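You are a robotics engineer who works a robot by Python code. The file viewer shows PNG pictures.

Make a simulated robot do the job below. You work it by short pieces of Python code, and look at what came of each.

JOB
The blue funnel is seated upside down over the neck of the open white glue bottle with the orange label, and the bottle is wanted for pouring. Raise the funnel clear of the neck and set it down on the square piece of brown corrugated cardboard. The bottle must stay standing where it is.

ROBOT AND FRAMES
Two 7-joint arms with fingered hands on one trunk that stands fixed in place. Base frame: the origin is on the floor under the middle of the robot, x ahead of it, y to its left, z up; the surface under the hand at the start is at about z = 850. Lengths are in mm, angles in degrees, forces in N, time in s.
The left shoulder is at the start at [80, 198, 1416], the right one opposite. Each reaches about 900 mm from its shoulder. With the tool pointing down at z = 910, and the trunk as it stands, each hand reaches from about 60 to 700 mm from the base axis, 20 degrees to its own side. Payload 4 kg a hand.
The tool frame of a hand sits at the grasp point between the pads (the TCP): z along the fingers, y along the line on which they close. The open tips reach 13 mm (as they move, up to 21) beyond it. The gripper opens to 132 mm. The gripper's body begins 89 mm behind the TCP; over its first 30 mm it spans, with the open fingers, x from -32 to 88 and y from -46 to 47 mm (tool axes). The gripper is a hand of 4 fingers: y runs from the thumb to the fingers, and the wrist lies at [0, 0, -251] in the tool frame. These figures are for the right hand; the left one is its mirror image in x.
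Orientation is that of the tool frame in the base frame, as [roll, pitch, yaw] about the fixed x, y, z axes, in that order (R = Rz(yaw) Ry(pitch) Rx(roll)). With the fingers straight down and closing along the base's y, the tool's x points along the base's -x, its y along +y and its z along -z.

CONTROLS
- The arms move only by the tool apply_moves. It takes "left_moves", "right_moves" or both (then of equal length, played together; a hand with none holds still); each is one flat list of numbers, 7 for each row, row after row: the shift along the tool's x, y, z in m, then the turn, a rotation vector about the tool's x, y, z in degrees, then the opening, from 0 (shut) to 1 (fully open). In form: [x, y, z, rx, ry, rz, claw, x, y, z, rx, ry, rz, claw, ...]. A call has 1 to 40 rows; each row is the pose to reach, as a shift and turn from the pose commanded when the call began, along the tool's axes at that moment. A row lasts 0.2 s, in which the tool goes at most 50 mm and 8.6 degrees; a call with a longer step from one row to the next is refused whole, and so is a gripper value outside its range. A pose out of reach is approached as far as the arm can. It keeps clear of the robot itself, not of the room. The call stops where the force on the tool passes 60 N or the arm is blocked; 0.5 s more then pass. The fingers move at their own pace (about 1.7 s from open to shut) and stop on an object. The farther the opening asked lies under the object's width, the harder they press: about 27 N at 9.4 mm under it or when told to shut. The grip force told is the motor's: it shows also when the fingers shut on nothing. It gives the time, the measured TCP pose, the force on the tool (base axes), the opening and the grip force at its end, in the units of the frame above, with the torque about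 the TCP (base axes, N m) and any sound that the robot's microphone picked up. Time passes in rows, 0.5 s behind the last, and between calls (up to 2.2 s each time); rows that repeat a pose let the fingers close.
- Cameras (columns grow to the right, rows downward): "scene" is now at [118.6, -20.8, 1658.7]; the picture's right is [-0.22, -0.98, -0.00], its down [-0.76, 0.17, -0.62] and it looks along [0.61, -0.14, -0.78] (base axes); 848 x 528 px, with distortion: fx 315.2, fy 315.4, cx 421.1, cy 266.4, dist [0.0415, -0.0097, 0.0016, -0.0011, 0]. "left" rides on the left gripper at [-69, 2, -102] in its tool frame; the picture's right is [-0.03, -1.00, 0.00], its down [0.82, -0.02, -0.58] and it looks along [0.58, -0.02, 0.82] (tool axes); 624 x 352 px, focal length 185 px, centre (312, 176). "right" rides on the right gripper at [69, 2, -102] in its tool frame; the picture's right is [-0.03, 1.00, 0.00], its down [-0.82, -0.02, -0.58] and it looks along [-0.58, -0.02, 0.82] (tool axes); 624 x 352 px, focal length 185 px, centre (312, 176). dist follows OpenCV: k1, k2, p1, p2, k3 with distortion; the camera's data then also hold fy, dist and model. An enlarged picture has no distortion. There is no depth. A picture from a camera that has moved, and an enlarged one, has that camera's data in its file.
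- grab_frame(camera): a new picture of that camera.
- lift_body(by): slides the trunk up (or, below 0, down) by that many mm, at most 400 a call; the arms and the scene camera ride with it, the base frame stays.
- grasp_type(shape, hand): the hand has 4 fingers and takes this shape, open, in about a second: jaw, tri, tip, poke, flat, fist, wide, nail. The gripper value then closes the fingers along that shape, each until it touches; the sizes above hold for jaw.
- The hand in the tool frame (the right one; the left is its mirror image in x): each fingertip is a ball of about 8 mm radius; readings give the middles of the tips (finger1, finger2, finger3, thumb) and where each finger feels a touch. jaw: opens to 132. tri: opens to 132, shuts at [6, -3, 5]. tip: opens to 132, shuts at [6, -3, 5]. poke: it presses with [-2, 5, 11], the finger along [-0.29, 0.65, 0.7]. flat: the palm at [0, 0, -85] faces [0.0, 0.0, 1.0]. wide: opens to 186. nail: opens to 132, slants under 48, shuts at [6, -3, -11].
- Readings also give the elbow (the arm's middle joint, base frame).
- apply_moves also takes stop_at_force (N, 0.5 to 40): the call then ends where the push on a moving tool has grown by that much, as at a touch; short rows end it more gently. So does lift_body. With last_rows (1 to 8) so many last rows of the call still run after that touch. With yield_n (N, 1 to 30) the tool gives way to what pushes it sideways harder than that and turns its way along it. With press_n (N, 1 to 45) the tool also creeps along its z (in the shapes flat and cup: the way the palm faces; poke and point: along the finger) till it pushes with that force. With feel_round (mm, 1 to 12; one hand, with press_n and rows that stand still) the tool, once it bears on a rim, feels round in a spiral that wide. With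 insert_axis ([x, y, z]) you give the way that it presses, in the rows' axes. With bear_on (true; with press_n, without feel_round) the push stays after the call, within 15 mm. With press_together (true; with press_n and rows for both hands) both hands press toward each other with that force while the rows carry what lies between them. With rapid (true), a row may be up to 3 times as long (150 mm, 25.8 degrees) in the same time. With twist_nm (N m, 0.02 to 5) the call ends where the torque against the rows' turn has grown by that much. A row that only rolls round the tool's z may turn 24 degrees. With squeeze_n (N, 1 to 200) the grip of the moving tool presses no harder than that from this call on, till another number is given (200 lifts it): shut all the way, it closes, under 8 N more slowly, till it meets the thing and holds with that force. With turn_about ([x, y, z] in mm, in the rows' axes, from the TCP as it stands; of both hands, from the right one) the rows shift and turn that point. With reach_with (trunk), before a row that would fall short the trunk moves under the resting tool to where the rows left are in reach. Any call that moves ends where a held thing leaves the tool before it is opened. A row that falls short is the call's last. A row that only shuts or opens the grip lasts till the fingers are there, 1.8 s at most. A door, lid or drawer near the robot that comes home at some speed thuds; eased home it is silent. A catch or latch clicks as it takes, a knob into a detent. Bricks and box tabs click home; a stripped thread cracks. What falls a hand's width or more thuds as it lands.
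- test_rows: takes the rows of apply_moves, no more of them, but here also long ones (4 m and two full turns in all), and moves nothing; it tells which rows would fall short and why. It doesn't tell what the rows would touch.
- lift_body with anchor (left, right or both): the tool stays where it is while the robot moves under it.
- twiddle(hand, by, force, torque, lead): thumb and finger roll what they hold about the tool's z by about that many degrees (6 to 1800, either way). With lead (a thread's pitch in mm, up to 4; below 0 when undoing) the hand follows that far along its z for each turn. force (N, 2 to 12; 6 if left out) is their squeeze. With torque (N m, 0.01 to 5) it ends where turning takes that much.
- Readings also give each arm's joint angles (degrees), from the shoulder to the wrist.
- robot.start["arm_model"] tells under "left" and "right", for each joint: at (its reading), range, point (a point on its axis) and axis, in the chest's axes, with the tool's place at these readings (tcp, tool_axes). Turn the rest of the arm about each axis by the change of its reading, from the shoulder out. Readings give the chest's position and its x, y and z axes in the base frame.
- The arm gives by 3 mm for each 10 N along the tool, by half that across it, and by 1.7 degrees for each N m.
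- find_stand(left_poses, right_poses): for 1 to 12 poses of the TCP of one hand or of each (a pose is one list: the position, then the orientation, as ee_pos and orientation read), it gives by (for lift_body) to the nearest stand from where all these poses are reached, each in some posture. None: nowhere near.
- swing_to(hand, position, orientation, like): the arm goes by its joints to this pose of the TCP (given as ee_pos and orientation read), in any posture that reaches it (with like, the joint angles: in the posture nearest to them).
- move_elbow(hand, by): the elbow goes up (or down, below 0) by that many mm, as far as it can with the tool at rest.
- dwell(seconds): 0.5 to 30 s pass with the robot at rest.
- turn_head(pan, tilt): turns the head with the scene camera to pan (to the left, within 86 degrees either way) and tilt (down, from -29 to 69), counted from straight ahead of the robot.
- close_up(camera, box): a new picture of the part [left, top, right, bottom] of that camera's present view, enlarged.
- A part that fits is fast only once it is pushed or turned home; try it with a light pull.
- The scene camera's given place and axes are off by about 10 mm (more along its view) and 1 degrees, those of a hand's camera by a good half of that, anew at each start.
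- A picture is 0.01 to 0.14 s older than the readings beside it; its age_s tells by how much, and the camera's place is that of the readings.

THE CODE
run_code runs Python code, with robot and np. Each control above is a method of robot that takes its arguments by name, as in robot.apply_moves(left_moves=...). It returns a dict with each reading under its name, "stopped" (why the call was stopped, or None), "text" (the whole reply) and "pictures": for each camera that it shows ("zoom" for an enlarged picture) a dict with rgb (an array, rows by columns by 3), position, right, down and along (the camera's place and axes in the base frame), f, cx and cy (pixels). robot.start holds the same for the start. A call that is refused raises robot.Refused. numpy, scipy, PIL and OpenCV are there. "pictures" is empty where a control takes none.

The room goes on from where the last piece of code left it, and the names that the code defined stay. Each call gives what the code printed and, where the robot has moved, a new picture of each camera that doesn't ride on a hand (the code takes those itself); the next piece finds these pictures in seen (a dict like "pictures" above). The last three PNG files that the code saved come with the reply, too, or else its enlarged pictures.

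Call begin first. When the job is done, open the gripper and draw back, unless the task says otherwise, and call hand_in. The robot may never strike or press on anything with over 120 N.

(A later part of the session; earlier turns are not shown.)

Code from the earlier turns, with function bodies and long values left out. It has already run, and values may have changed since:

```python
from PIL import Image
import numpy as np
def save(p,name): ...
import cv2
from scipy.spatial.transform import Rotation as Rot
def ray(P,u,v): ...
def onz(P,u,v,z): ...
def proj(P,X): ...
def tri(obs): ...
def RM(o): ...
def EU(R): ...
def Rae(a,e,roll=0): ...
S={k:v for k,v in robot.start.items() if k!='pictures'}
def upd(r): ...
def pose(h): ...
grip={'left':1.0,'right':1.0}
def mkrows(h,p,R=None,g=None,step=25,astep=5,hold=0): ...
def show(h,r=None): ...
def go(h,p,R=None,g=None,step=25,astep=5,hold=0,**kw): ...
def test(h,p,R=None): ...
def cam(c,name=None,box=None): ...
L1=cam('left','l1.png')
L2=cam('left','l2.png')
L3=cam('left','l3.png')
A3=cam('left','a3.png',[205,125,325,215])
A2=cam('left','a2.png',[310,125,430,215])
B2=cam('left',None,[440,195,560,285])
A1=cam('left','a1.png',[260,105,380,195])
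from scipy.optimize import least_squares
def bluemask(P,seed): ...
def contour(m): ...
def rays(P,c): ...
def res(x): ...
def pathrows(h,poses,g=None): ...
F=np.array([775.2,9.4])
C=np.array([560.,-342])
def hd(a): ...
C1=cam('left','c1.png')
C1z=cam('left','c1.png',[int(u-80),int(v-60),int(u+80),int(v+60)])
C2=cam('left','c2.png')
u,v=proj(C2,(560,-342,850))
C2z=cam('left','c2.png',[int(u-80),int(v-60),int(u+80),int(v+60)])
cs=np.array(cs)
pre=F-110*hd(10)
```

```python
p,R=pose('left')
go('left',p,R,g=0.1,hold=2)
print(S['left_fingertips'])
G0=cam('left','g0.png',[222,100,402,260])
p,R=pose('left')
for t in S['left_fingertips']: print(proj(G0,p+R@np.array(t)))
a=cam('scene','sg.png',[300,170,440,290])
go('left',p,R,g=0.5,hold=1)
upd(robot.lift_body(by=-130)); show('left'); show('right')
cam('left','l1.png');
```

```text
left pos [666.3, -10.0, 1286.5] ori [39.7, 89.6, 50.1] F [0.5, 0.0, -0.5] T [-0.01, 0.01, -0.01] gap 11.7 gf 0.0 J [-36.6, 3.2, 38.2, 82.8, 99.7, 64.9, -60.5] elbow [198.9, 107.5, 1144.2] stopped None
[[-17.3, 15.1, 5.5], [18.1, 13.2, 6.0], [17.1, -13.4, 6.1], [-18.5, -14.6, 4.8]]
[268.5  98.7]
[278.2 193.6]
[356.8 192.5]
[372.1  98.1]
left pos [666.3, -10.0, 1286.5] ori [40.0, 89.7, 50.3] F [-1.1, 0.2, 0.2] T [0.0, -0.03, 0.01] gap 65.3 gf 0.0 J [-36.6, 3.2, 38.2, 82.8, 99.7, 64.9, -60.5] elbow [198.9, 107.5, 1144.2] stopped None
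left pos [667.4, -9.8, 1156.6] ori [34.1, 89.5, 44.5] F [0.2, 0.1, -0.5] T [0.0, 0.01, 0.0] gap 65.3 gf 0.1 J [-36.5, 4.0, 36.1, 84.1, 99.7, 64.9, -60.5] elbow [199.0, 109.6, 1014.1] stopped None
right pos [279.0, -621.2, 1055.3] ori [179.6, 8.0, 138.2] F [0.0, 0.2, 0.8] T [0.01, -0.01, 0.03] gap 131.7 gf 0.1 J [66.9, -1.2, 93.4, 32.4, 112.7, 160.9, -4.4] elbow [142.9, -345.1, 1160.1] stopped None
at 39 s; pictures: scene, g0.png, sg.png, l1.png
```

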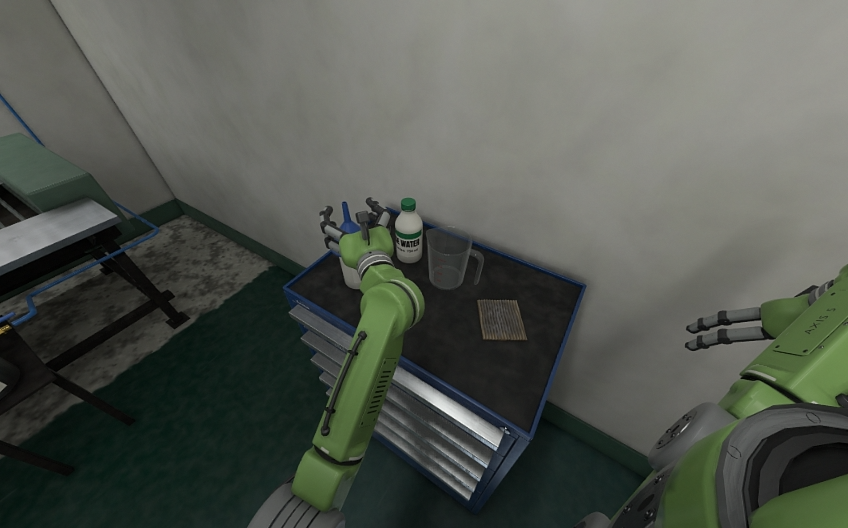

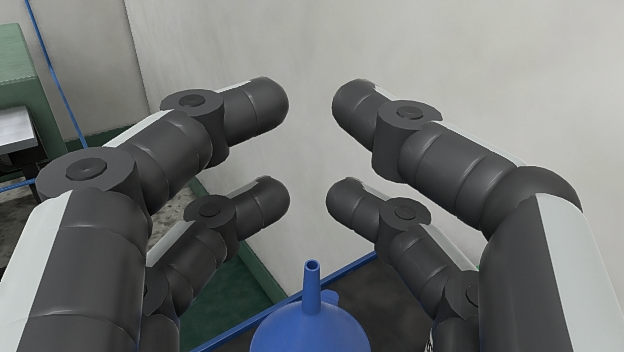

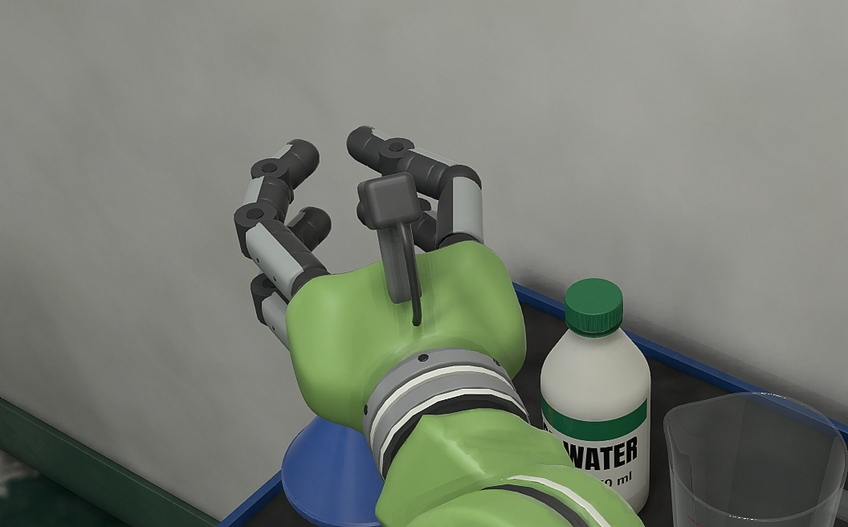

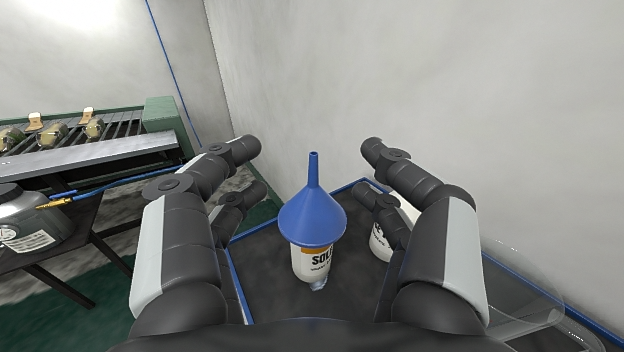

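```python
TIP=np.array([775.4,9.6,1110.7])
def zoomat(c,X,w=60,h=None,name=None):
    P=cam(c); u,v=proj(P,X); h=h or w*352/624
    H,W=P['rgb'].shape[:2]
    u=min(max(u,w),W-w); v=min(max(v,h),H-h)
    return cam(c,name,[int(u-w),int(v-h),int(u+w),int(v+h)])
V1=zoomat('left',TIP-[0,0,25],60,name='v1.png'); V1pose=pose('left'); print(proj(V1,TIP))
upd(robot.lift_body(by=-70)); show('left'); show('right')
V2=zoomat('left',TIP-[0,0,25],70,name='v2.png'); V2pose=pose('left'); print(proj(V2,TIP))
go('left',(*(F-45*hd(10)),1088),Rae(10,0),step=12)
V3=zoomat('left',TIP-[0,0,25],90,name='v3.png'); V3pose=pose('left'); print(proj(V3,TIP))
print(S['left_fingertips'])
```

```text
[314.5  94.6]
left pos [666.6, -8.7, 1087.7] ori [32.6, 89.6, 43.1] F [0.7, 1.4, 0.2] T [-0.02, -0.03, 0.01] gap 65.3 gf 0.1 J [-36.5, 4.0, 36.0, 84.3, 99.8, 64.9, -60.7] elbow [196.4, 108.7, 943.3] stopped None
right pos [279.0, -622.2, 984.7] ori [179.6, 8.0, 138.2] F [-0.1, 0.7, 0.1] T [-0.02, 0.05, -0.03] gap 131.7 gf 0.0 J [66.9, -1.1, 93.2, 32.4, 112.8, 160.8, -4.2] elbow [144.8, -349.3, 1094.5] stopped None
[317.9  77.7]
left pos [730.3, -0.8, 1087.8] ori [153.1, 90.0, 163.0] F [0.8, 0.3, 0.3] T [0.02, 0.0, 0.0] gap 65.0 gf 0.0 J [-30.9, 13.7, 32.6, 74.2, 104.8, 57.6, -57.1] elbow [239.9, 102.7, 965.1] stopped None
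[317.1  78.5]
[[-18.2, 40.0, 5.6], [17.7, 40.2, 6.2], [17.7, -40.0, 6.4], [-18.1, -41.1, 5.1]]
at 43 s; pictures: scene, v1.png, v2.png, v3.png
```

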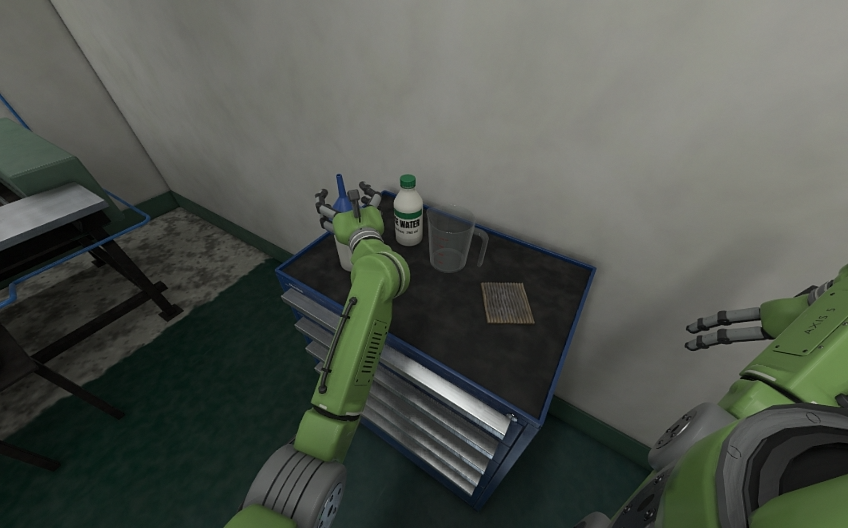

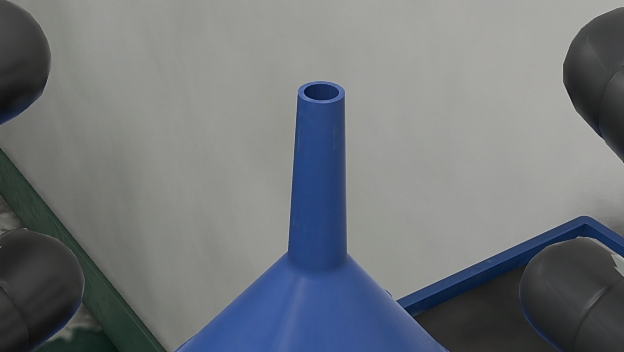

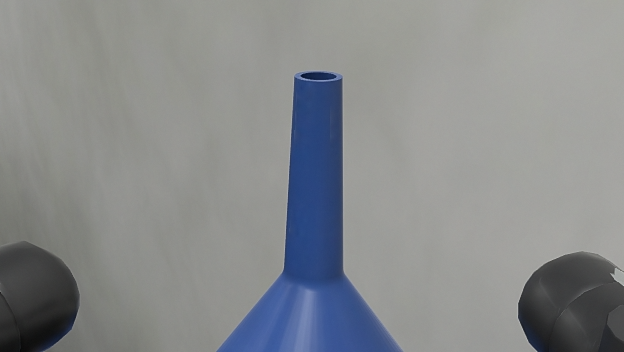

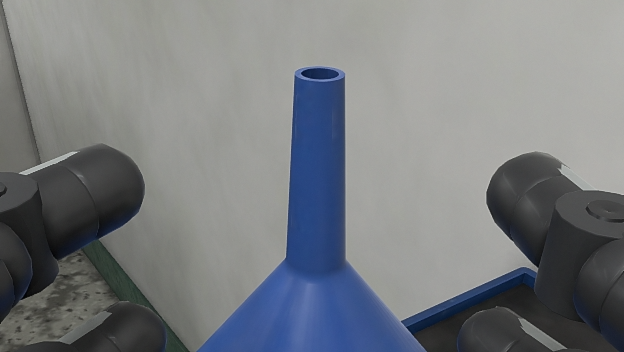

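```python
def CR(P): return np.column_stack([P['right'],P['down'],P['along']])
Rct=V3pose[1].T@CR(V3); tct=V3pose[1].T@(V3['position']-V3pose[0]); print(tct,np.round(Rct,3).tolist())
obs=[[(A1,333,78),(A2,408,136),(A3,219,126),(G0,312,265),(V1,321,92),(V2,318.5,76),(V3,320,74)],
 [(C1z,217,131),(C2z,220,133)],[(C1z,348,82),(C2z,357,82),(B2,386,72)],[(C1z,418,234),(C2z,418,238),(B2,423,266)],[(C1z,280,288),(C2z,275,294),(B2,254,264)],
 [(L1,335,50),(L2,364,67),(L3,271,64),(C2,79,38)],[(L1,556,177),(L2,589,193),(L3,502,144),(C2,377,92)]]
ft=[(G0,261,103,(-18,14.2,5.5)),(G0,360,106,(-18,-14.2,5.5)),(G0,268,198,(18,13.6,5.5)),(G0,349,200,(18,-13.6,5.5)),(V3,104,185,(-18,40.4,5.5)),(V3,527,193,(-18,-40.4,5.5))]
def fix(P,x):
    Q=dict(P);Rc=CR(P);Q['position']=P['position']+Rc@x[:3];Rn=Rc@Rot.from_rotvec(x[3:6],degrees=True).as_matrix()
    Q['right'],Q['down'],Q['along']=Rn.T;return Q
X0=np.concatenate([tri(o)[0] for o in obs])
def rs(x,useft=True):
    out=list(x[:3]/4)+list(x[3:6]/0.5)
    for i,o in enumerate(obs):
        X=x[6+3*i:9+3*i]
        for P,u,v in o:
            Q=fix(P,x); d=np.linalg.norm(X-Q['position'])
            sg=np.hypot(1,P['f']*np.hypot(0.6/d,0.002))
            out+=list((proj(Q,X)-[u,v])/sg)
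    if useft:
      for P,u,v,t in ft:
        Q=dict(P);Q['position']=tct;Q['right'],Q['down'],Q['along']=Rct.T;Q=fix(Q,x)
        out+=list((proj(Q,t)-[u,v])/3)
    return np.array(out)
for uf in (False,True):
    s=least_squares(rs,np.r_[np.zeros(6),X0],args=(uf,))
    print(np.round(s.x[:6],2).tolist(),np.sqrt(np.mean(s.fun**2)));print(s.x[6:].reshape(-1,3)); 
    print('sd',np.sqrt(np.diag(np.linalg.inv(s.jac.T@s.jac)))[:9])
print(s.fun[-12:])
CAL=s.x[:6]; TIP=s.x[6:9]; CC=s.x[9:21].reshape(4,3); print(CC.mean(0))
print('base',tri([(fix(P,CAL),u,v) for P,u,v in [(A1,322,136),(A2,353,168),(A3,266,160),(V1,318,254),(V2,314,272),(V3,316,260)]]))
```

```text
[ -68.6    2.8 -102.2] [[-0.027, 0.817, 0.577], [-1.0, -0.023, -0.013], [0.003, -0.577, 0.817]]
[-2.06, -1.4, -2.69, 0.04, -0.11, 0.19] 0.3939834352856738
[[ 777.3   11.6 1113.1]
 [ 630.8 -301.5  851.8]
 [ 606.9 -406.4  853.9]
 [ 485.6 -378.3  855.8]
 [ 509.5 -273.2  852.6]
 [1114.5 -114.1  859.3]
 [ 615.9 -620.   857. ]]
sd [2.8 1.8 2.  0.3 0.2 0.2 1.1 3.1 2. ]
[2.18, -1.83, -4.6, 0.09, -0.04, 0.38] 0.45107807919183185
[[ 776.4    6.9 1115. ]
 [ 628.6 -305.9  853.9]
 [ 604.4 -410.8  856. ]
 [ 483.2 -382.3  857.8]
 [ 507.5 -277.2  854.5]
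 [1113.6 -120.2  861.2]
 [ 612.8 -624.4  859.5]]
sd [0.5 0.7 0.9 0.3 0.2 0.1 0.7 0.6 0.7]
[ 0.7  0.2 -0.6 -0.2  0.6 -0.3 -0.5 -0.5 -0.3  0.3  0.6  0.3]
[ 555.9 -344.   855.5]
base (array([ 775.9,    6.5, 1063.5]), [0.20766176025991917, 0.40280129734283654, 0.6709030649455849, 0.7767054389345027, 0.3023992476781373, 0.478279164810881])
at 43 s; pictures: none, as the robot has not moved
```

```python
F=np.array([776.2,6.7])
go('left',(*(F-5.5*hd(10)),1089),Rae(10,0),step=8,hold=1,stop_at_force=4)
p,R=pose('left')
go('left',p,R,g=0.22,hold=1)
V4=cam('left','v4.png',[222,100,402,260]);V4pose=pose('left')
print(S['left_fingertips']); print(proj(fix(V4,CAL),TIP), R.T@(TIP-p))
cam('scene','sg.png',[290,140,440,290]);
```

```text
left pos [771.7, 6.8, 1087.0] ori [-37.3, 89.9, -27.1] F [-0.3, -0.2, -0.3] T [0.01, 0.03, -0.02] gap 65.0 gf 0.1 J [-27.7, 20.7, 29.5, 67.2, 106.5, 52.9, -53.9] elbow [269.1, 97.5, 980.7] stopped None
left pos [771.5, 6.9, 1087.4] ori [-31.8, 89.9, -21.7] F [-0.3, 0.5, -1.1] T [0.01, -0.03, 0.0] gap 29.6 gf 0.1 J [-27.7, 20.7, 29.5, 67.2, 106.6, 52.9, -53.9] elbow [269.1, 97.5, 980.7] stopped None
[[-17.9, 22.8, 5.2], [17.8, 22.0, 5.3], [18.4, -22.3, 4.9], [-18.4, -21.6, 5.3]]
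[315.3  75.6] [-28.   -0.8   4.7]
at 47 s; pictures: scene, v4.png, sg.png
```

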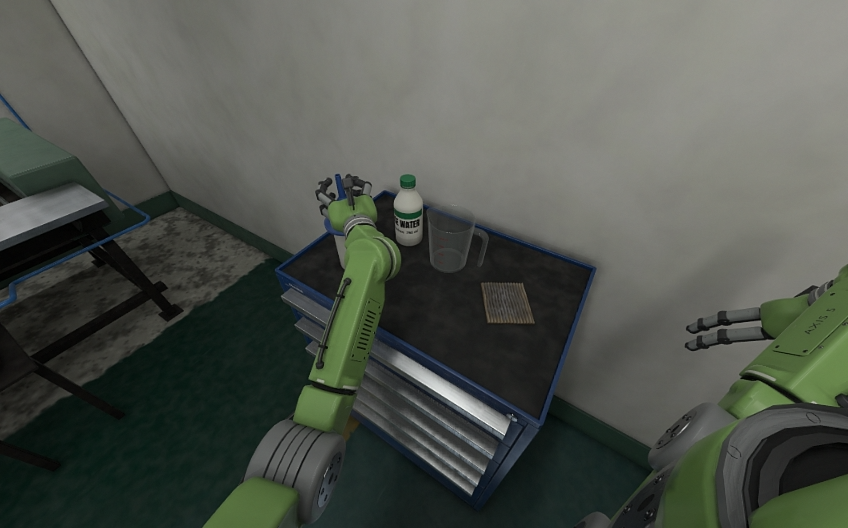

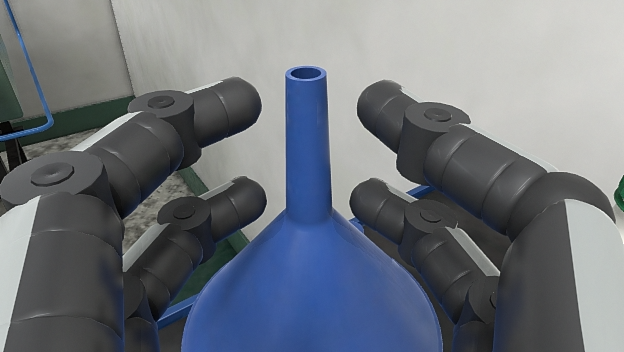

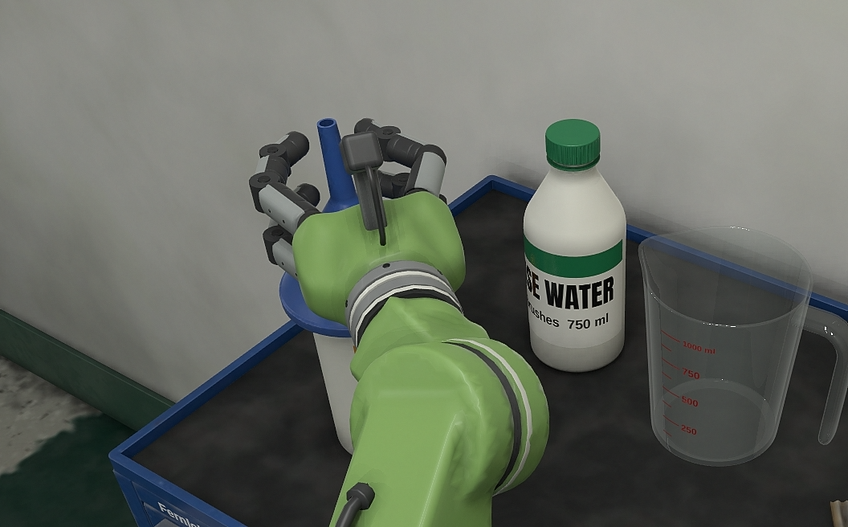

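```python
def rel(h,dw,g=None,n=1,hold=0,**kw):
    p,R=pose(h); d=R.T@np.array(dw,float)/1000
    if g is not None: grip[h]=g
    rows=[]
    for i in list(range(1,n+1))+[n]*hold: rows+=list(d*i/n)+[0,0,0,grip[h]]
    r=upd(robot.apply_moves(**{h+'_moves':[float(x) for x in rows]},**kw)); show(h); return r
rel('left',(0,0.3,1.5))
upd(robot.dwell(seconds=3)); show('left')
BZ0=cam('scene',None,[300,200,400,290])
r=rel('left',(0,0,0),g=0.0,hold=6,squeeze_n=7)
print(r['text'])
V5=cam('left','v5.png',[222,100,402,260])
```

```text
left pos [771.3, 7.2, 1090.0] ori [-29.3, 89.9, -19.3] F [0.4, -0.9, -0.3] T [0.02, 0.0, 0.01] gap 29.5 gf 0.0 J [-27.7, 20.9, 29.6, 67.1, 106.7, 52.9, -54.2] elbow [268.4, 99.6, 982.6] stopped None
left pos [771.2, 7.2, 1090.0] ori [-30.8, 89.9, -20.8] F [-0.2, -0.2, 0.5] T [0.01, -0.03, -0.03] gap 29.5 gf 0.1 J [-27.7, 20.9, 29.6, 67.1, 106.7, 52.9, -54.1] elbow [268.4, 99.6, 982.6] stopped None
left pos [771.2, 7.1, 1090.1] ori [-45.0, 89.9, -35.1] F [-0.1, -0.3, 0.0] T [-0.03, -0.02, 0.03] gap 12.7 gf 6.5 J [-27.7, 20.9, 29.6, 67.1, 106.7, 52.9, -54.1] elbow [268.4, 99.6, 982.6] stopped None
time: 52.7
left_ee_pos: [771.2, 7.1, 1090.1]
left_orientation: [-45.0, 89.9, -35.1]
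left_contact_force: [-0.1, -0.3, 0.0]
left_mean force: [0.05, -0.4, 0.3]
left_torque: [-0.03, -0.02, 0.03]
left_finger_gap: 12.7
left_grip_force: 6.5
left_shape: jaw
left_fingertips: [[-18.3, 13.9, 5.2], [18.4, 14.0, 5.0], [17.7, -15.1, 5.9], [-18.4, -13.3, 5.1]]
left_touch: [[-18.6, 8.5, 6.5], [18.9, 8.6, 5.0], [19.6, -8.5, 6.3], [-17.3, -6.4, 5.1]]
left_joint angles: [-27.7, 20.9, 29.6, 67.1, 106.7, 52.9, -54.1]
left_elbow: [268.4, 99.6, 982.6]
right_ee_pos: [279.3, -623.6, 984.4]
right_orientation: [179.7, 8.0, 138.1]
right_contact_force: [0.0, 0.2, 0.1]
right_mean force: [0.05, -0.32, -0.02]
right_torque: [0.0, -0.05, 0.0]
right_finger_gap: 131.7
right_grip_force: 0.0
right_shape: jaw
right_fingertips: [[18.3, 75.1, 5.3], [-18.0, 73.9, 5.0], [-18.2, -74.1, 5.1], [18.6, -73.3, 4.8]]
right_joint angles: [66.9, -1.2, 93.2, 32.5, 112.9, 160.7, -4.2]
right_elbow: [144.8, -349.3, 1094.5]
left joints allow a turn about the tool's z of: [150.0, -230.0]
trunk travel left (down, up): [-625.0, 215.0]
chest position: [2.1, -2.6, 1216.7]
chest axes: [[1.0, 0.0, -0.002], [0.0, 1.0, 0.0019], [0.002, -0.0019, 1.0]]
head pan, tilt: [-12.1, 45.0]
at 53 s; pictures: scene, v5.png
```

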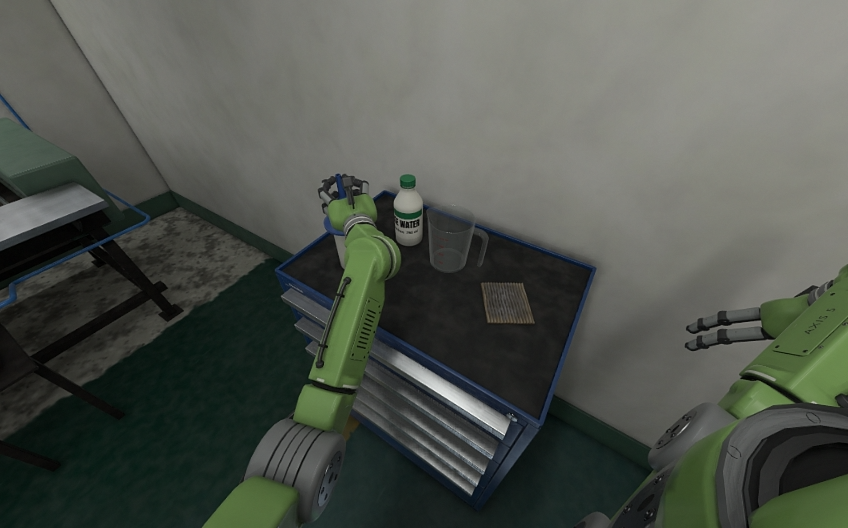

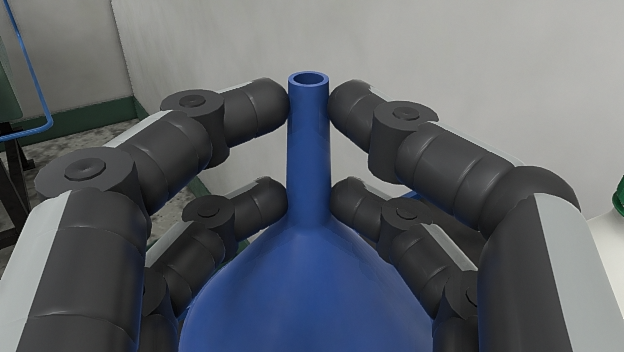

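```python
BZ0=cam('scene','b0.png',[300,195,400,285])
r=rel('left',(0,0,12),n=6,hold=8,stop_at_force=4)
print(r.get('left_mean force'),r.get('left_touch'))
BZ1=cam('scene','b1.png',[300,195,400,285])
V6=cam('left','v6.png')
```

```text
left pos [770.5, 6.2, 1101.6] ori [-31.0, 89.9, -21.0] F [-0.1, 0.1, 0.4] T [0.01, 0.01, 0.01] gap 12.6 gf 7.0 J [-27.8, 21.2, 30.8, 67.1, 107.6, 53.9, -56.2] elbow [269.3, 97.5, 985.7] stopped None
[0.12, -0.12, -0.39] [[-18.1, 8.1, 6.3], [18.5, 9.1, 5.3], [18.4, -9.5, 5.5], [-17.7, -6.7, 5.9]]
at 56 s; pictures: scene, b0.png, b1.png, v6.png
```

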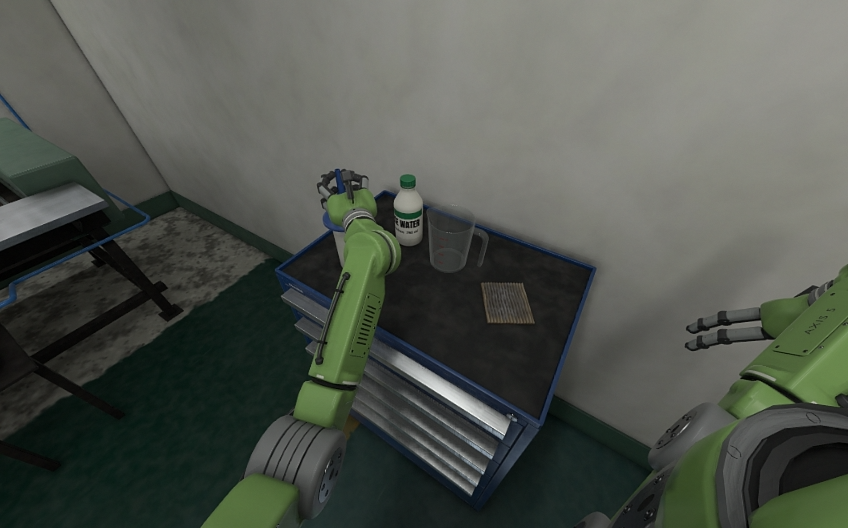

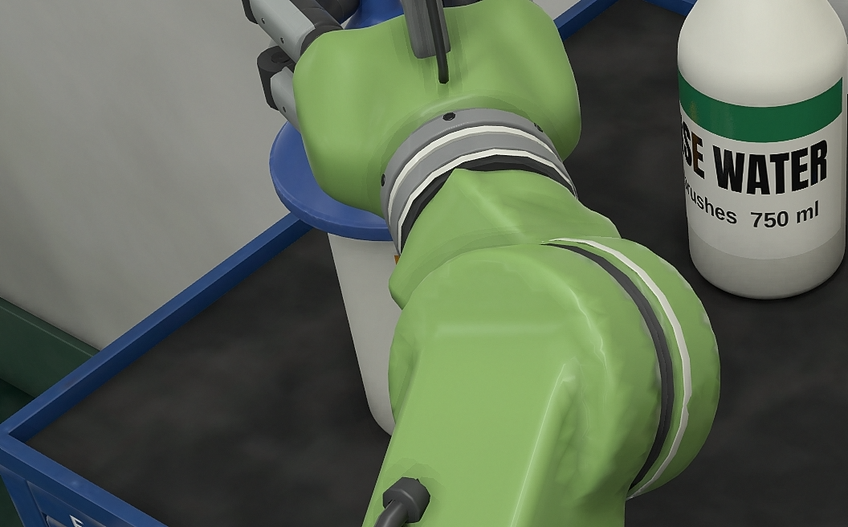

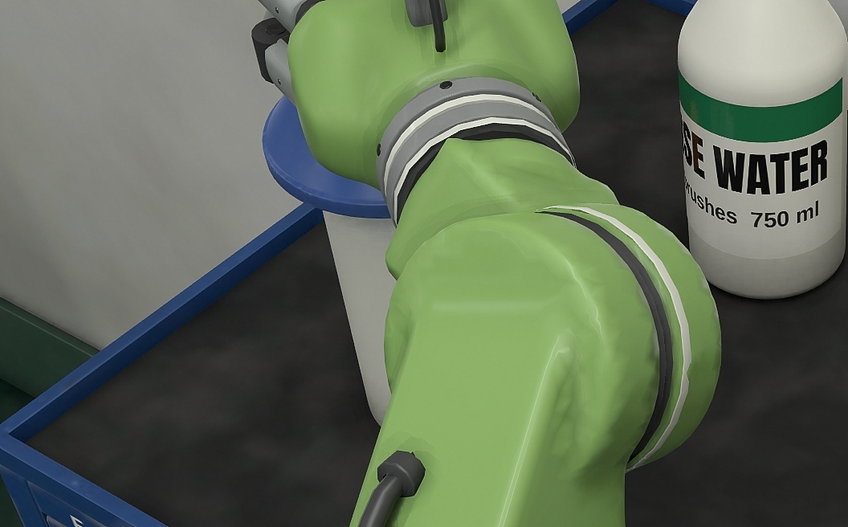

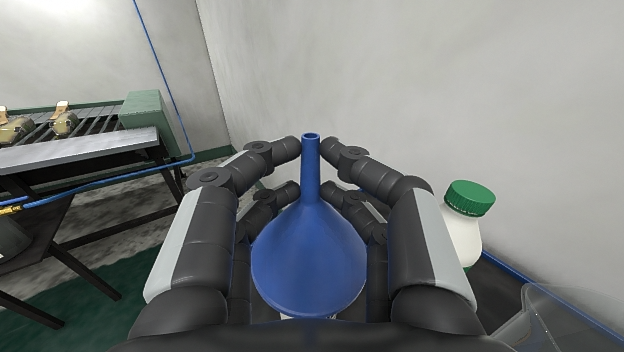

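```python
p,R=pose('left'); test('left',p+[0,0,95])
r=rel('left',(0,0,95),n=19,hold=3,stop_at_force=4)
print(r.get('left_mean force'),r.get('left_touch'))
BZ2=cam('scene','b1.png',[270,120,450,290])
V7=cam('left','v6.png')
```

```text
every row is in reach
left fingertips at the last pose, as now bent (base frame): [[774.0, 21.0, 1215.0], [774.0, 22.0, 1179.0], [780.0, -6.0, 1179.0], [779.0, -4.0, 1215.0]]
left pos [772.1, 6.9, 1196.7] ori [-30.5, 89.9, -20.4] F [0.6, 0.6, 0.3] T [0.0, -0.02, -0.01] gap 11.9 gf 7.1 J [-27.7, 26.5, 38.6, 65.1, 113.1, 61.6, -70.5] elbow [293.7, 83.7, 1028.0] stopped None
[0.03, 0.1, 0.33] [[-18.6, 8.7, 5.7], [19.2, 8.7, 5.0], [19.2, -9.4, 6.3], [-17.4, -7.4, 5.6]]
at 60 s; pictures: scene, b1.png, v6.png
```

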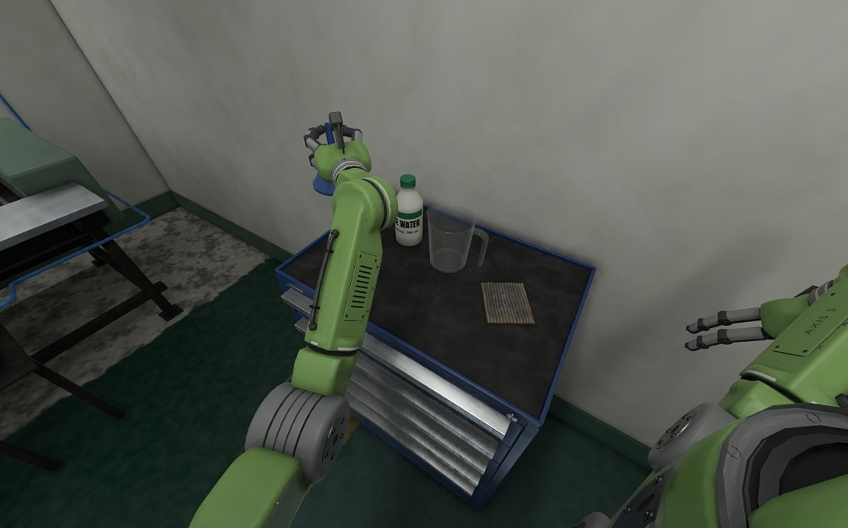

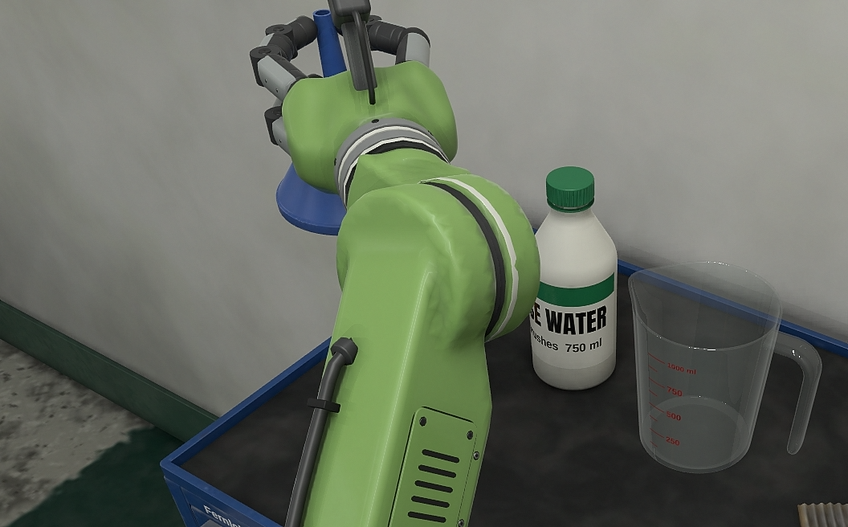

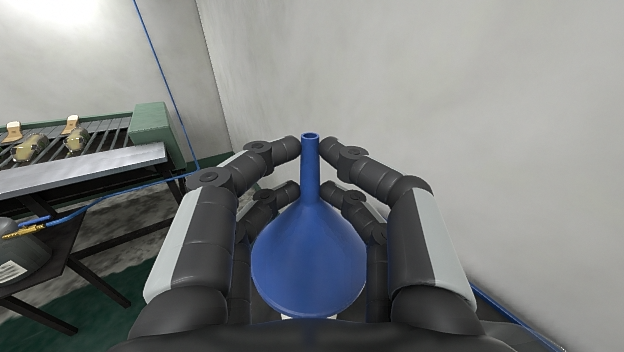

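```python
C=np.array([555.9,-343.5])
T=C-5.5*hd(-20)
t=robot.test_rows(left_moves=pathrows('left',[((670,-100,1196),Rae(3,0)),((*T,1130),Rae(-20,0)),((*T,940),Rae(-20,0))]));print(t['text'])
if 'every row' in t['text']:
    go('left',(670,-100,1196),Rae(3,0),step=14,astep=3)
    r=go('left',(*T,1130),Rae(-20,0),step=14,astep=3,hold=1)
    print(r.get('left_touch'))
    V8=cam('left','v6.png')
    cam('scene','b1.png',[290,150,590,340])
```

```text
every row is in reach
left fingertips at the last pose, as now bent (base frame): [[558.0, -329.0, 959.0], [558.0, -328.0, 923.0], [549.0, -356.0, 923.0], [549.0, -354.0, 959.0]]
left pos [665.9, -100.1, 1195.9] ori [173.8, 89.5, 176.6] F [1.0, 1.0, -0.1] T [0.05, -0.02, 0.01] gap 12.0 gf 6.7 J [-42.7, 17.0, 44.6, 73.5, 105.4, 71.3, -74.4] elbow [239.0, 51.4, 1009.7] stopped None
left pos [553.1, -340.0, 1130.1] ori [44.6, 89.6, 24.5] F [-0.1, -0.6, 0.2] T [0.01, 0.01, 0.02] gap 11.7 gf 6.6 J [-62.2, 23.2, 34.3, 63.6, 103.6, 58.7, -57.6] elbow [185.3, -1.9, 1002.3] stopped None
[[-18.5, 7.7, 7.9], [18.6, 8.9, 5.0], [19.0, -9.4, 4.8], [-18.0, -7.0, 6.9]]
at 68 s; pictures: scene, v6.png, b1.png
```

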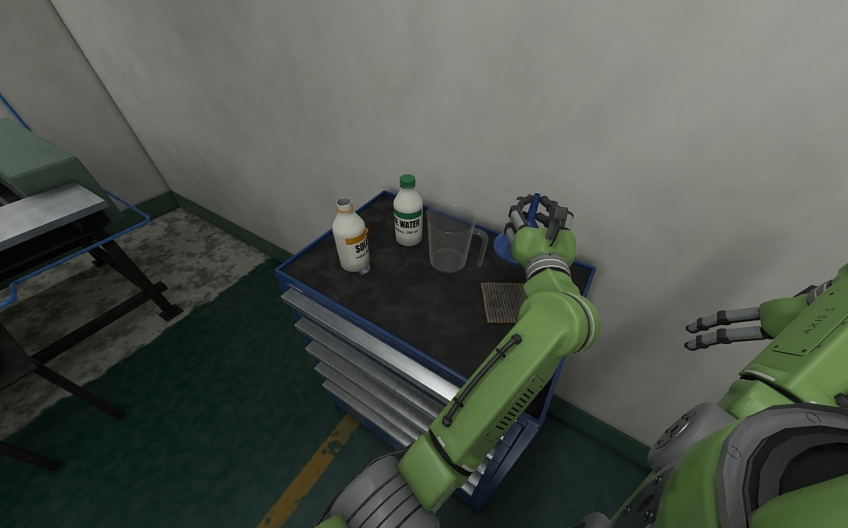

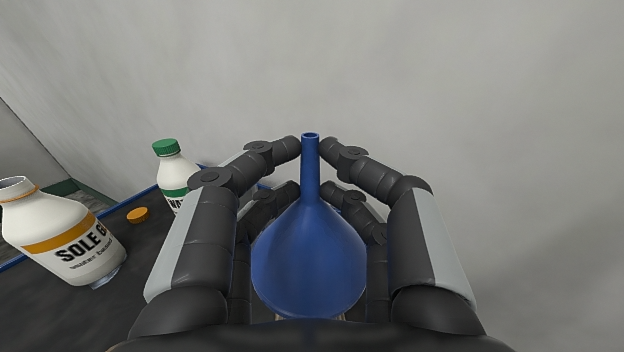

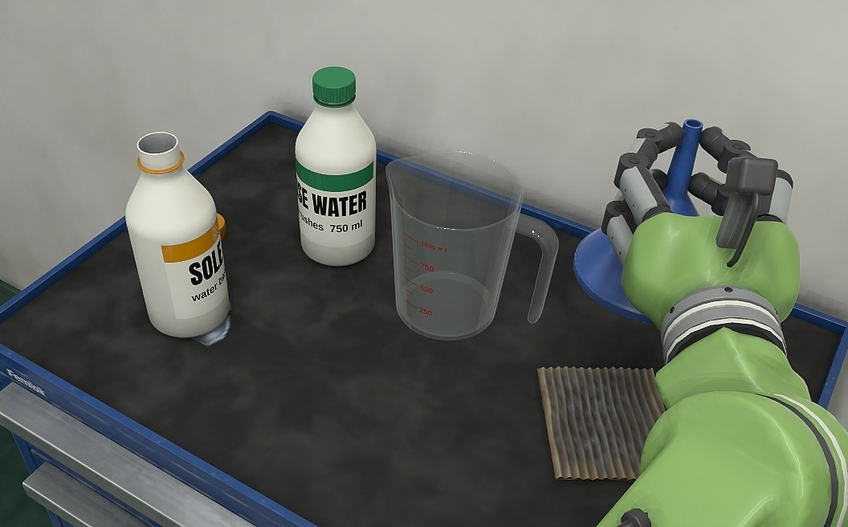

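```python
r=go('left',(*T,975),Rae(-20,0),step=10,hold=1,stop_at_force=5)
print(r.get('left_touch'))
V9=cam('left','v6.png',[222,120,402,340]); V9pose=pose('left')
Q=fix(V9,CAL); p,R=V9pose
im=V9['rgb'].copy()
for rad,dx in ((57,93),(57,88),(6,-25),(8,26.5)):
    for a in np.linspace(0,2*np.pi,60):
        u,v=proj(Q,p+R@np.array([dx,rad*np.cos(a),5.5+rad*np.sin(a)])); cv2.circle(im,(int(round(u)),int(round(v))),1,(255,255,0),-1)
for i in range(4):
    cv2.line(im,tuple(int(x) for x in proj(Q,CC[i])),tuple(int(x) for x in proj(Q,CC[i-1])),(255,0,0),1)
Image.fromarray(im).resize((1248,704)).save('ov.png')
cam('right','rr.png');
```

```text
left pos [553.1, -343.2, 974.1] ori [-139.6, 89.9, -159.4] F [0.0, -0.4, -0.1] T [-0.03, 0.03, -0.01] gap 11.5 gf 7.0 J [-62.6, 22.8, 18.9, 58.0, 86.9, 51.0, -27.4] elbow [173.2, 16.3, 960.6] stopped None
[[-18.6, 7.8, 6.9], [18.7, 9.3, 5.7], [18.3, -9.2, 5.6], [-17.7, -6.9, 7.2]]
at 74 s; pictures: scene, v6.png, ov.png, rr.png
```

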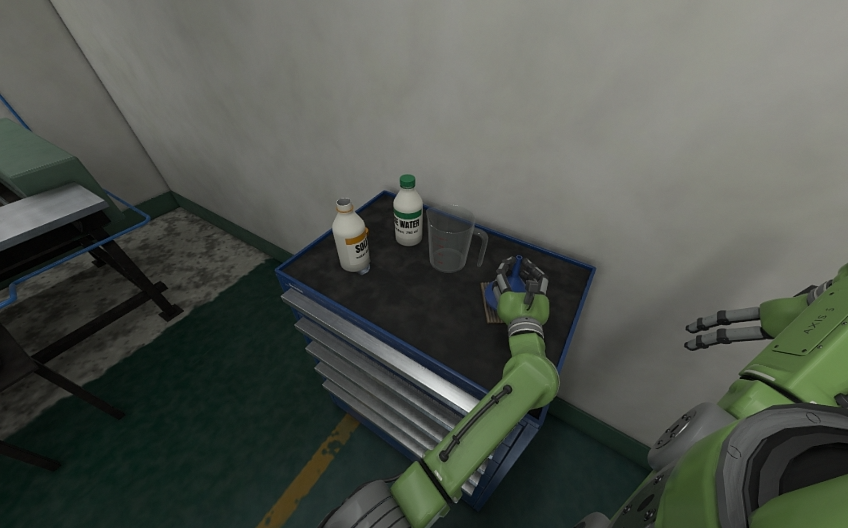

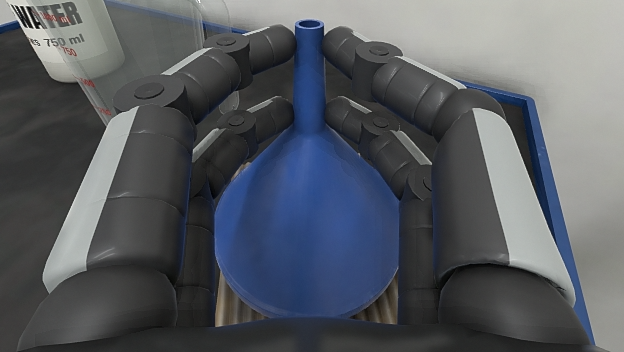

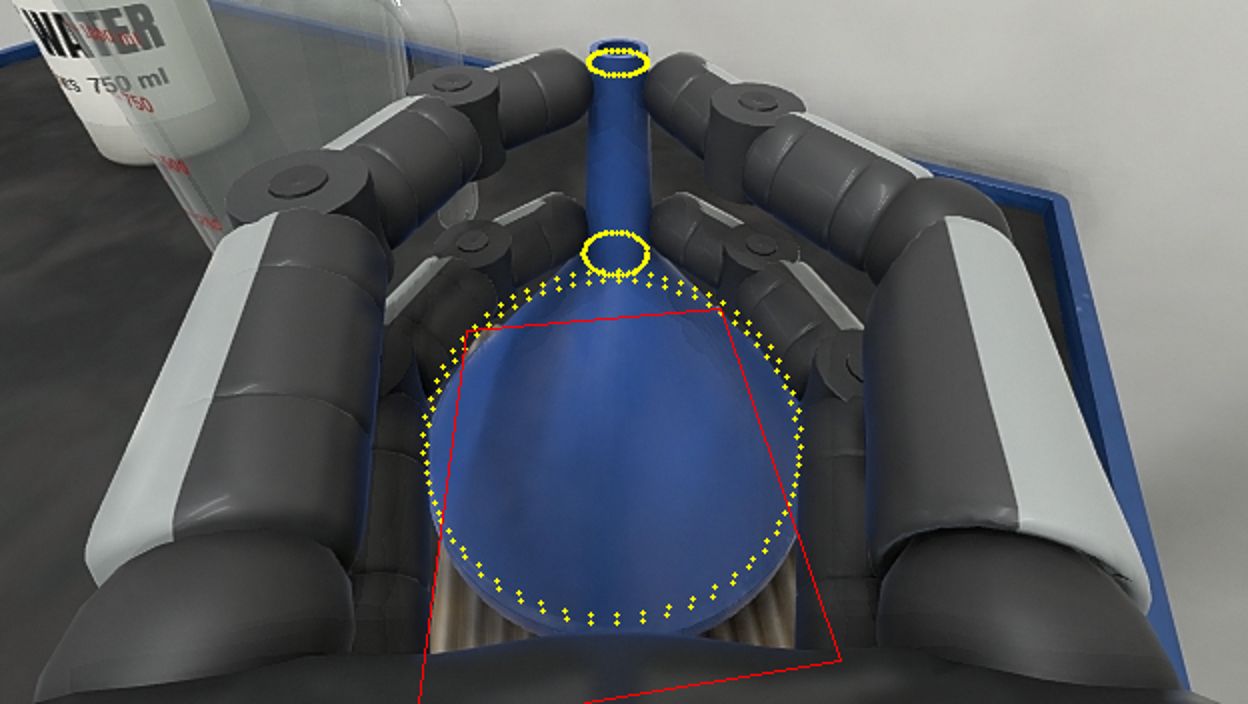

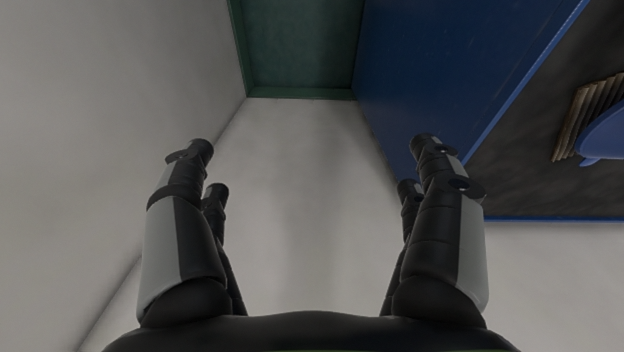

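```python
T=C-5.0*hd(-20)
go('left',(*T,962),Rae(-20,-3),step=4,astep=1,hold=1,stop_at_force=3)
r=rel('left',(0,0,-18),n=24,stop_at_force=1.5)
print(r.get('left_touch'))
r=upd(robot.dwell(seconds=1.5)); show('left'); print(r.get('left_mean force'))
V10=cam('left','v6.png',[222,120,402,340])
cam('right','rr.png',[504,55,624,185]);
cam('scene','b1.png',[450,240,590,340]);
```

```text
left pos [551.2, -341.3, 962.4] ori [-0.3, 87.2, -20.2] F [0.9, 0.6, -0.2] T [0.0, -0.01, 0.02] gap 11.5 gf 7.6 J [-62.8, 23.7, 15.2, 57.2, 79.2, 50.0, -18.9] elbow [174.8, 17.5, 955.4] stopped None
left pos [550.4, -342.3, 955.3] ori [0.6, 87.2, -19.3] F [-0.4, 0.6, -0.8] T [0.01, -0.03, 0.01] gap 12.1 gf 7.4 J [-62.8, 24.2, 14.2, 56.4, 77.7, 49.9, -16.9] elbow [174.0, 17.9, 955.4] stopped stopped in row 13 (left hand): the force on the tool changed by as much as was asked; the commanded pose now lies on the row's line, as far along as the tool got
[[-17.7, 7.7, 6.4], [19.6, 9.1, 4.3], [18.7, -9.3, 6.3], [-18.0, -8.2, 7.8]]
left pos [550.2, -342.3, 955.5] ori [0.0, 87.2, -19.7] F [-0.9, -0.3, 1.1] T [-0.02, -0.03, -0.04] gap 12.1 gf 7.2 J [-62.8, 24.2, 14.2, 56.4, 77.7, 49.9, -16.9] elbow [174.0, 17.9, 955.4] stopped None
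[0.09, 0.2, 0.06]
at 80 s; pictures: scene, v6.png, rr.png, b1.png
```

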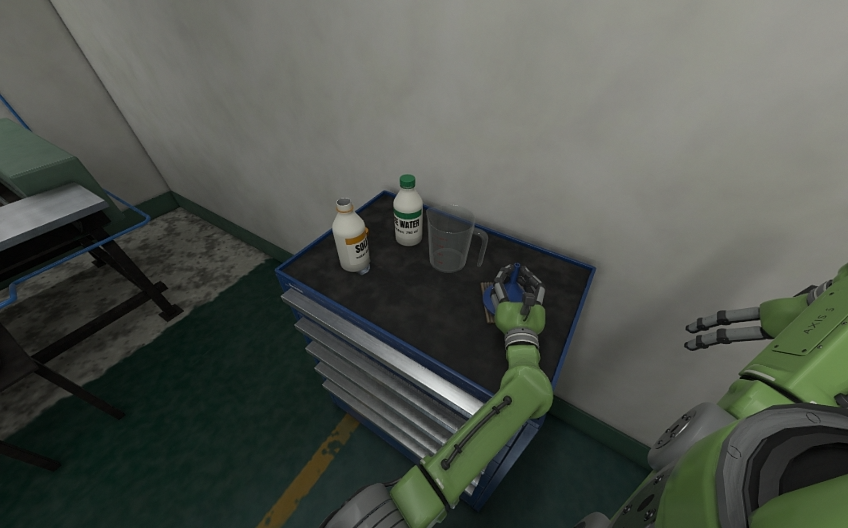

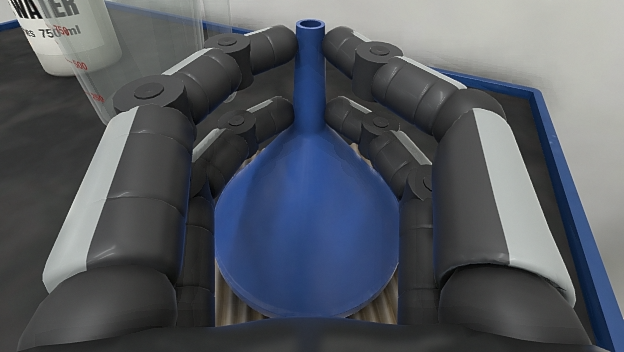

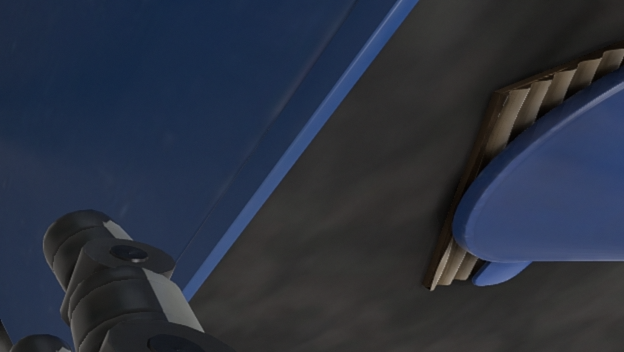

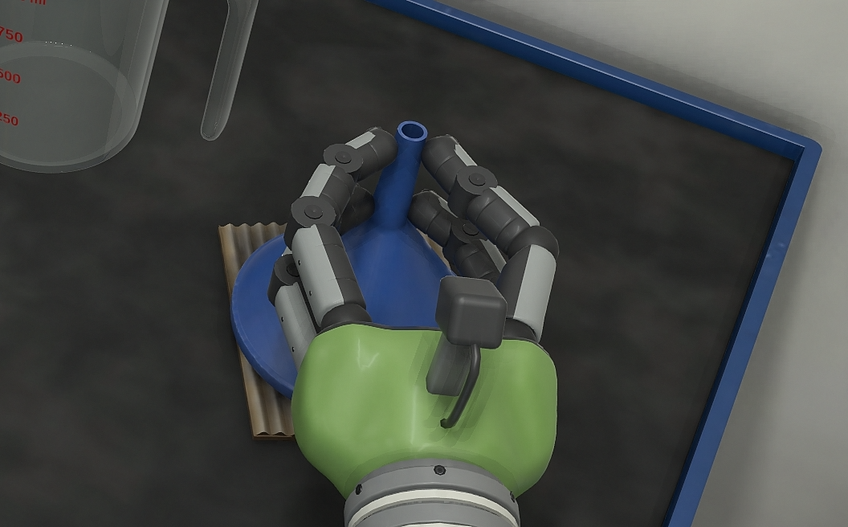

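```python
for i in range(6):
    r=rel('left',(0,0,-1.5),n=2,hold=6,stop_at_force=4)
    m=r.get('left_mean force'); print(m,r.get('left_touch'))
    if r['stopped'] or (m and m[2]>1.0): break
r=upd(robot.dwell(seconds=1.5)); show('left'); print(r.get('left_mean force'))
V11=cam('left','v6.png',[222,120,402,340])
cam('right','rr.png',[504,55,624,185]);
```

```text
left pos [550.1, -342.2, 954.9] ori [0.5, 87.1, -19.2] F [-1.7, 0.0, 1.8] T [-0.04, -0.08, 0.0] gap 12.1 gf 6.5 J [-62.7, 24.3, 14.0, 56.3, 77.5, 49.9, -16.6] elbow [174.0, 17.9, 955.4] stopped None
[-0.67, 0.08, 1.82] [[-18.0, 6.9, 7.6], [19.6, 8.4, 5.0], [18.4, -9.3, 5.5], [-18.0, -8.4, 7.7]]
left pos [551.5, -341.3, 954.3] ori [0.6, 87.1, -19.2] F [0.2, -0.2, 1.4] T [0.0, -0.05, 0.02] gap 11.8 gf 7.2 J [-62.7, 24.3, 14.0, 56.3, 77.5, 49.9, -16.6] elbow [174.0, 17.9, 955.4] stopped None
[-0.11, -0.02, 1.22]
at 84 s; pictures: scene, v6.png, rr.png
```

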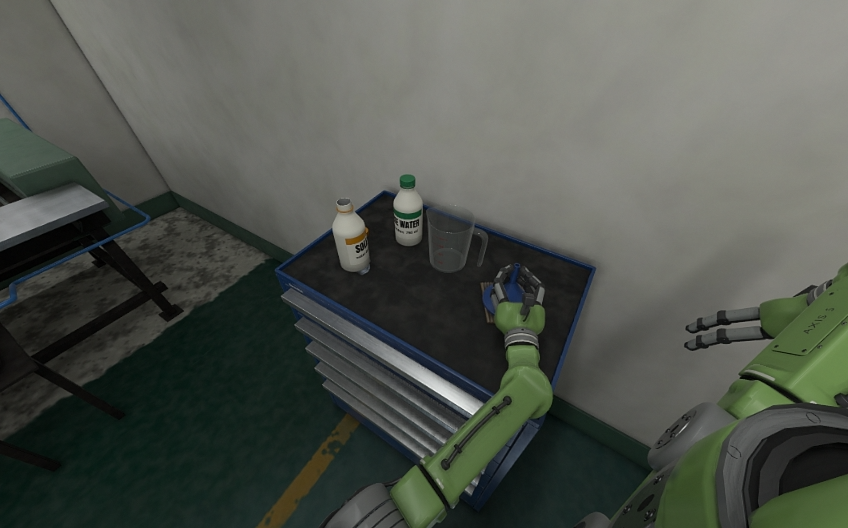

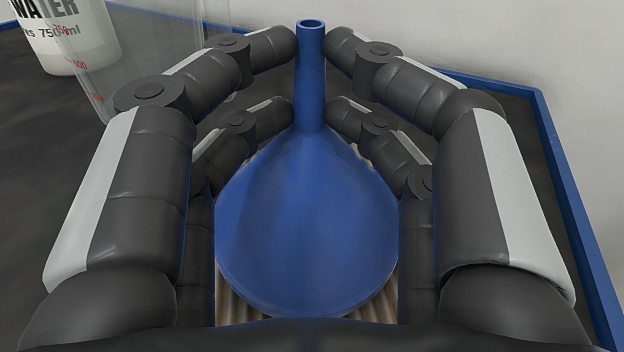

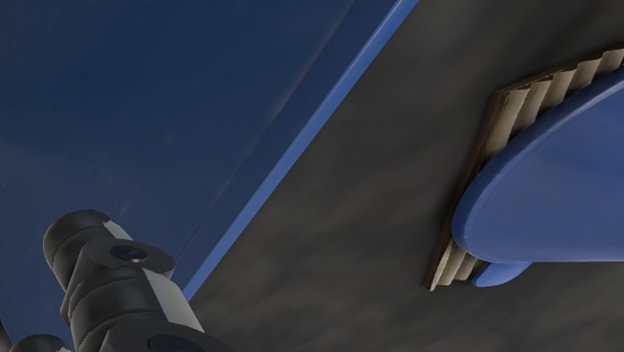

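```python
rel('left',(0,0,0),g=0.2,hold=2)
r=rel('left',(0,0,0),g=0.55,hold=2); print(r.get('left_touch'))
rel('left',(0,0,110),n=11,stop_at_force=4)
test('left',(520,-310,1100),Rae(-30,40))
go('left',(520,-310,1100),Rae(-30,40),g=1.0,step=15,astep=4,hold=1)
E1=zoomat('left',(556,-343,870),70,name='e1.png')
cam('scene','b1.png',[290,150,590,340]);
```

```text
left pos [551.8, -341.2, 953.8] ori [0.0, 87.2, -19.8] F [0.1, 0.1, 0.5] T [0.0, -0.02, 0.0] gap 26.9 gf 0.2 J [-62.7, 24.2, 14.1, 56.3, 77.7, 49.9, -16.7] elbow [174.0, 17.9, 955.4] stopped None
left pos [551.8, -341.2, 953.9] ori [0.0, 87.2, -19.9] F [-0.6, 0.4, -0.5] T [0.01, -0.02, -0.03] gap 72.4 gf 0.0 J [-62.7, 24.2, 14.1, 56.3, 77.7, 49.9, -16.7] elbow [174.0, 17.9, 955.4] stopped None
None
left pos [550.0, -342.4, 1062.2] ori [-0.3, 87.4, -20.1] F [0.2, 0.6, 0.8] T [-0.03, -0.02, -0.02] gap 72.4 gf 0.0 J [-62.8, 21.0, 27.8, 62.0, 93.4, 53.0, -40.7] elbow [176.9, 8.4, 976.7] stopped None
every row is in reach
left fingertips at the last pose, as now bent (base frame): [[555.0, -278.0, 1112.0], [535.0, -267.0, 1084.0], [491.0, -343.0, 1085.0], [512.0, -355.0, 1112.0]]
left pos [520.8, -309.5, 1101.1] ori [-180.0, 50.6, 149.8] F [1.1, -0.8, 0.0] T [0.03, -0.02, -0.01] gap 130.8 gf 0.0 J [-56.3, 25.2, 56.6, 52.0, 127.4, 104.1, -104.0] elbow [216.2, -3.5, 1077.4] stopped None
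at 94 s; pictures: scene, e1.png, b1.png
```

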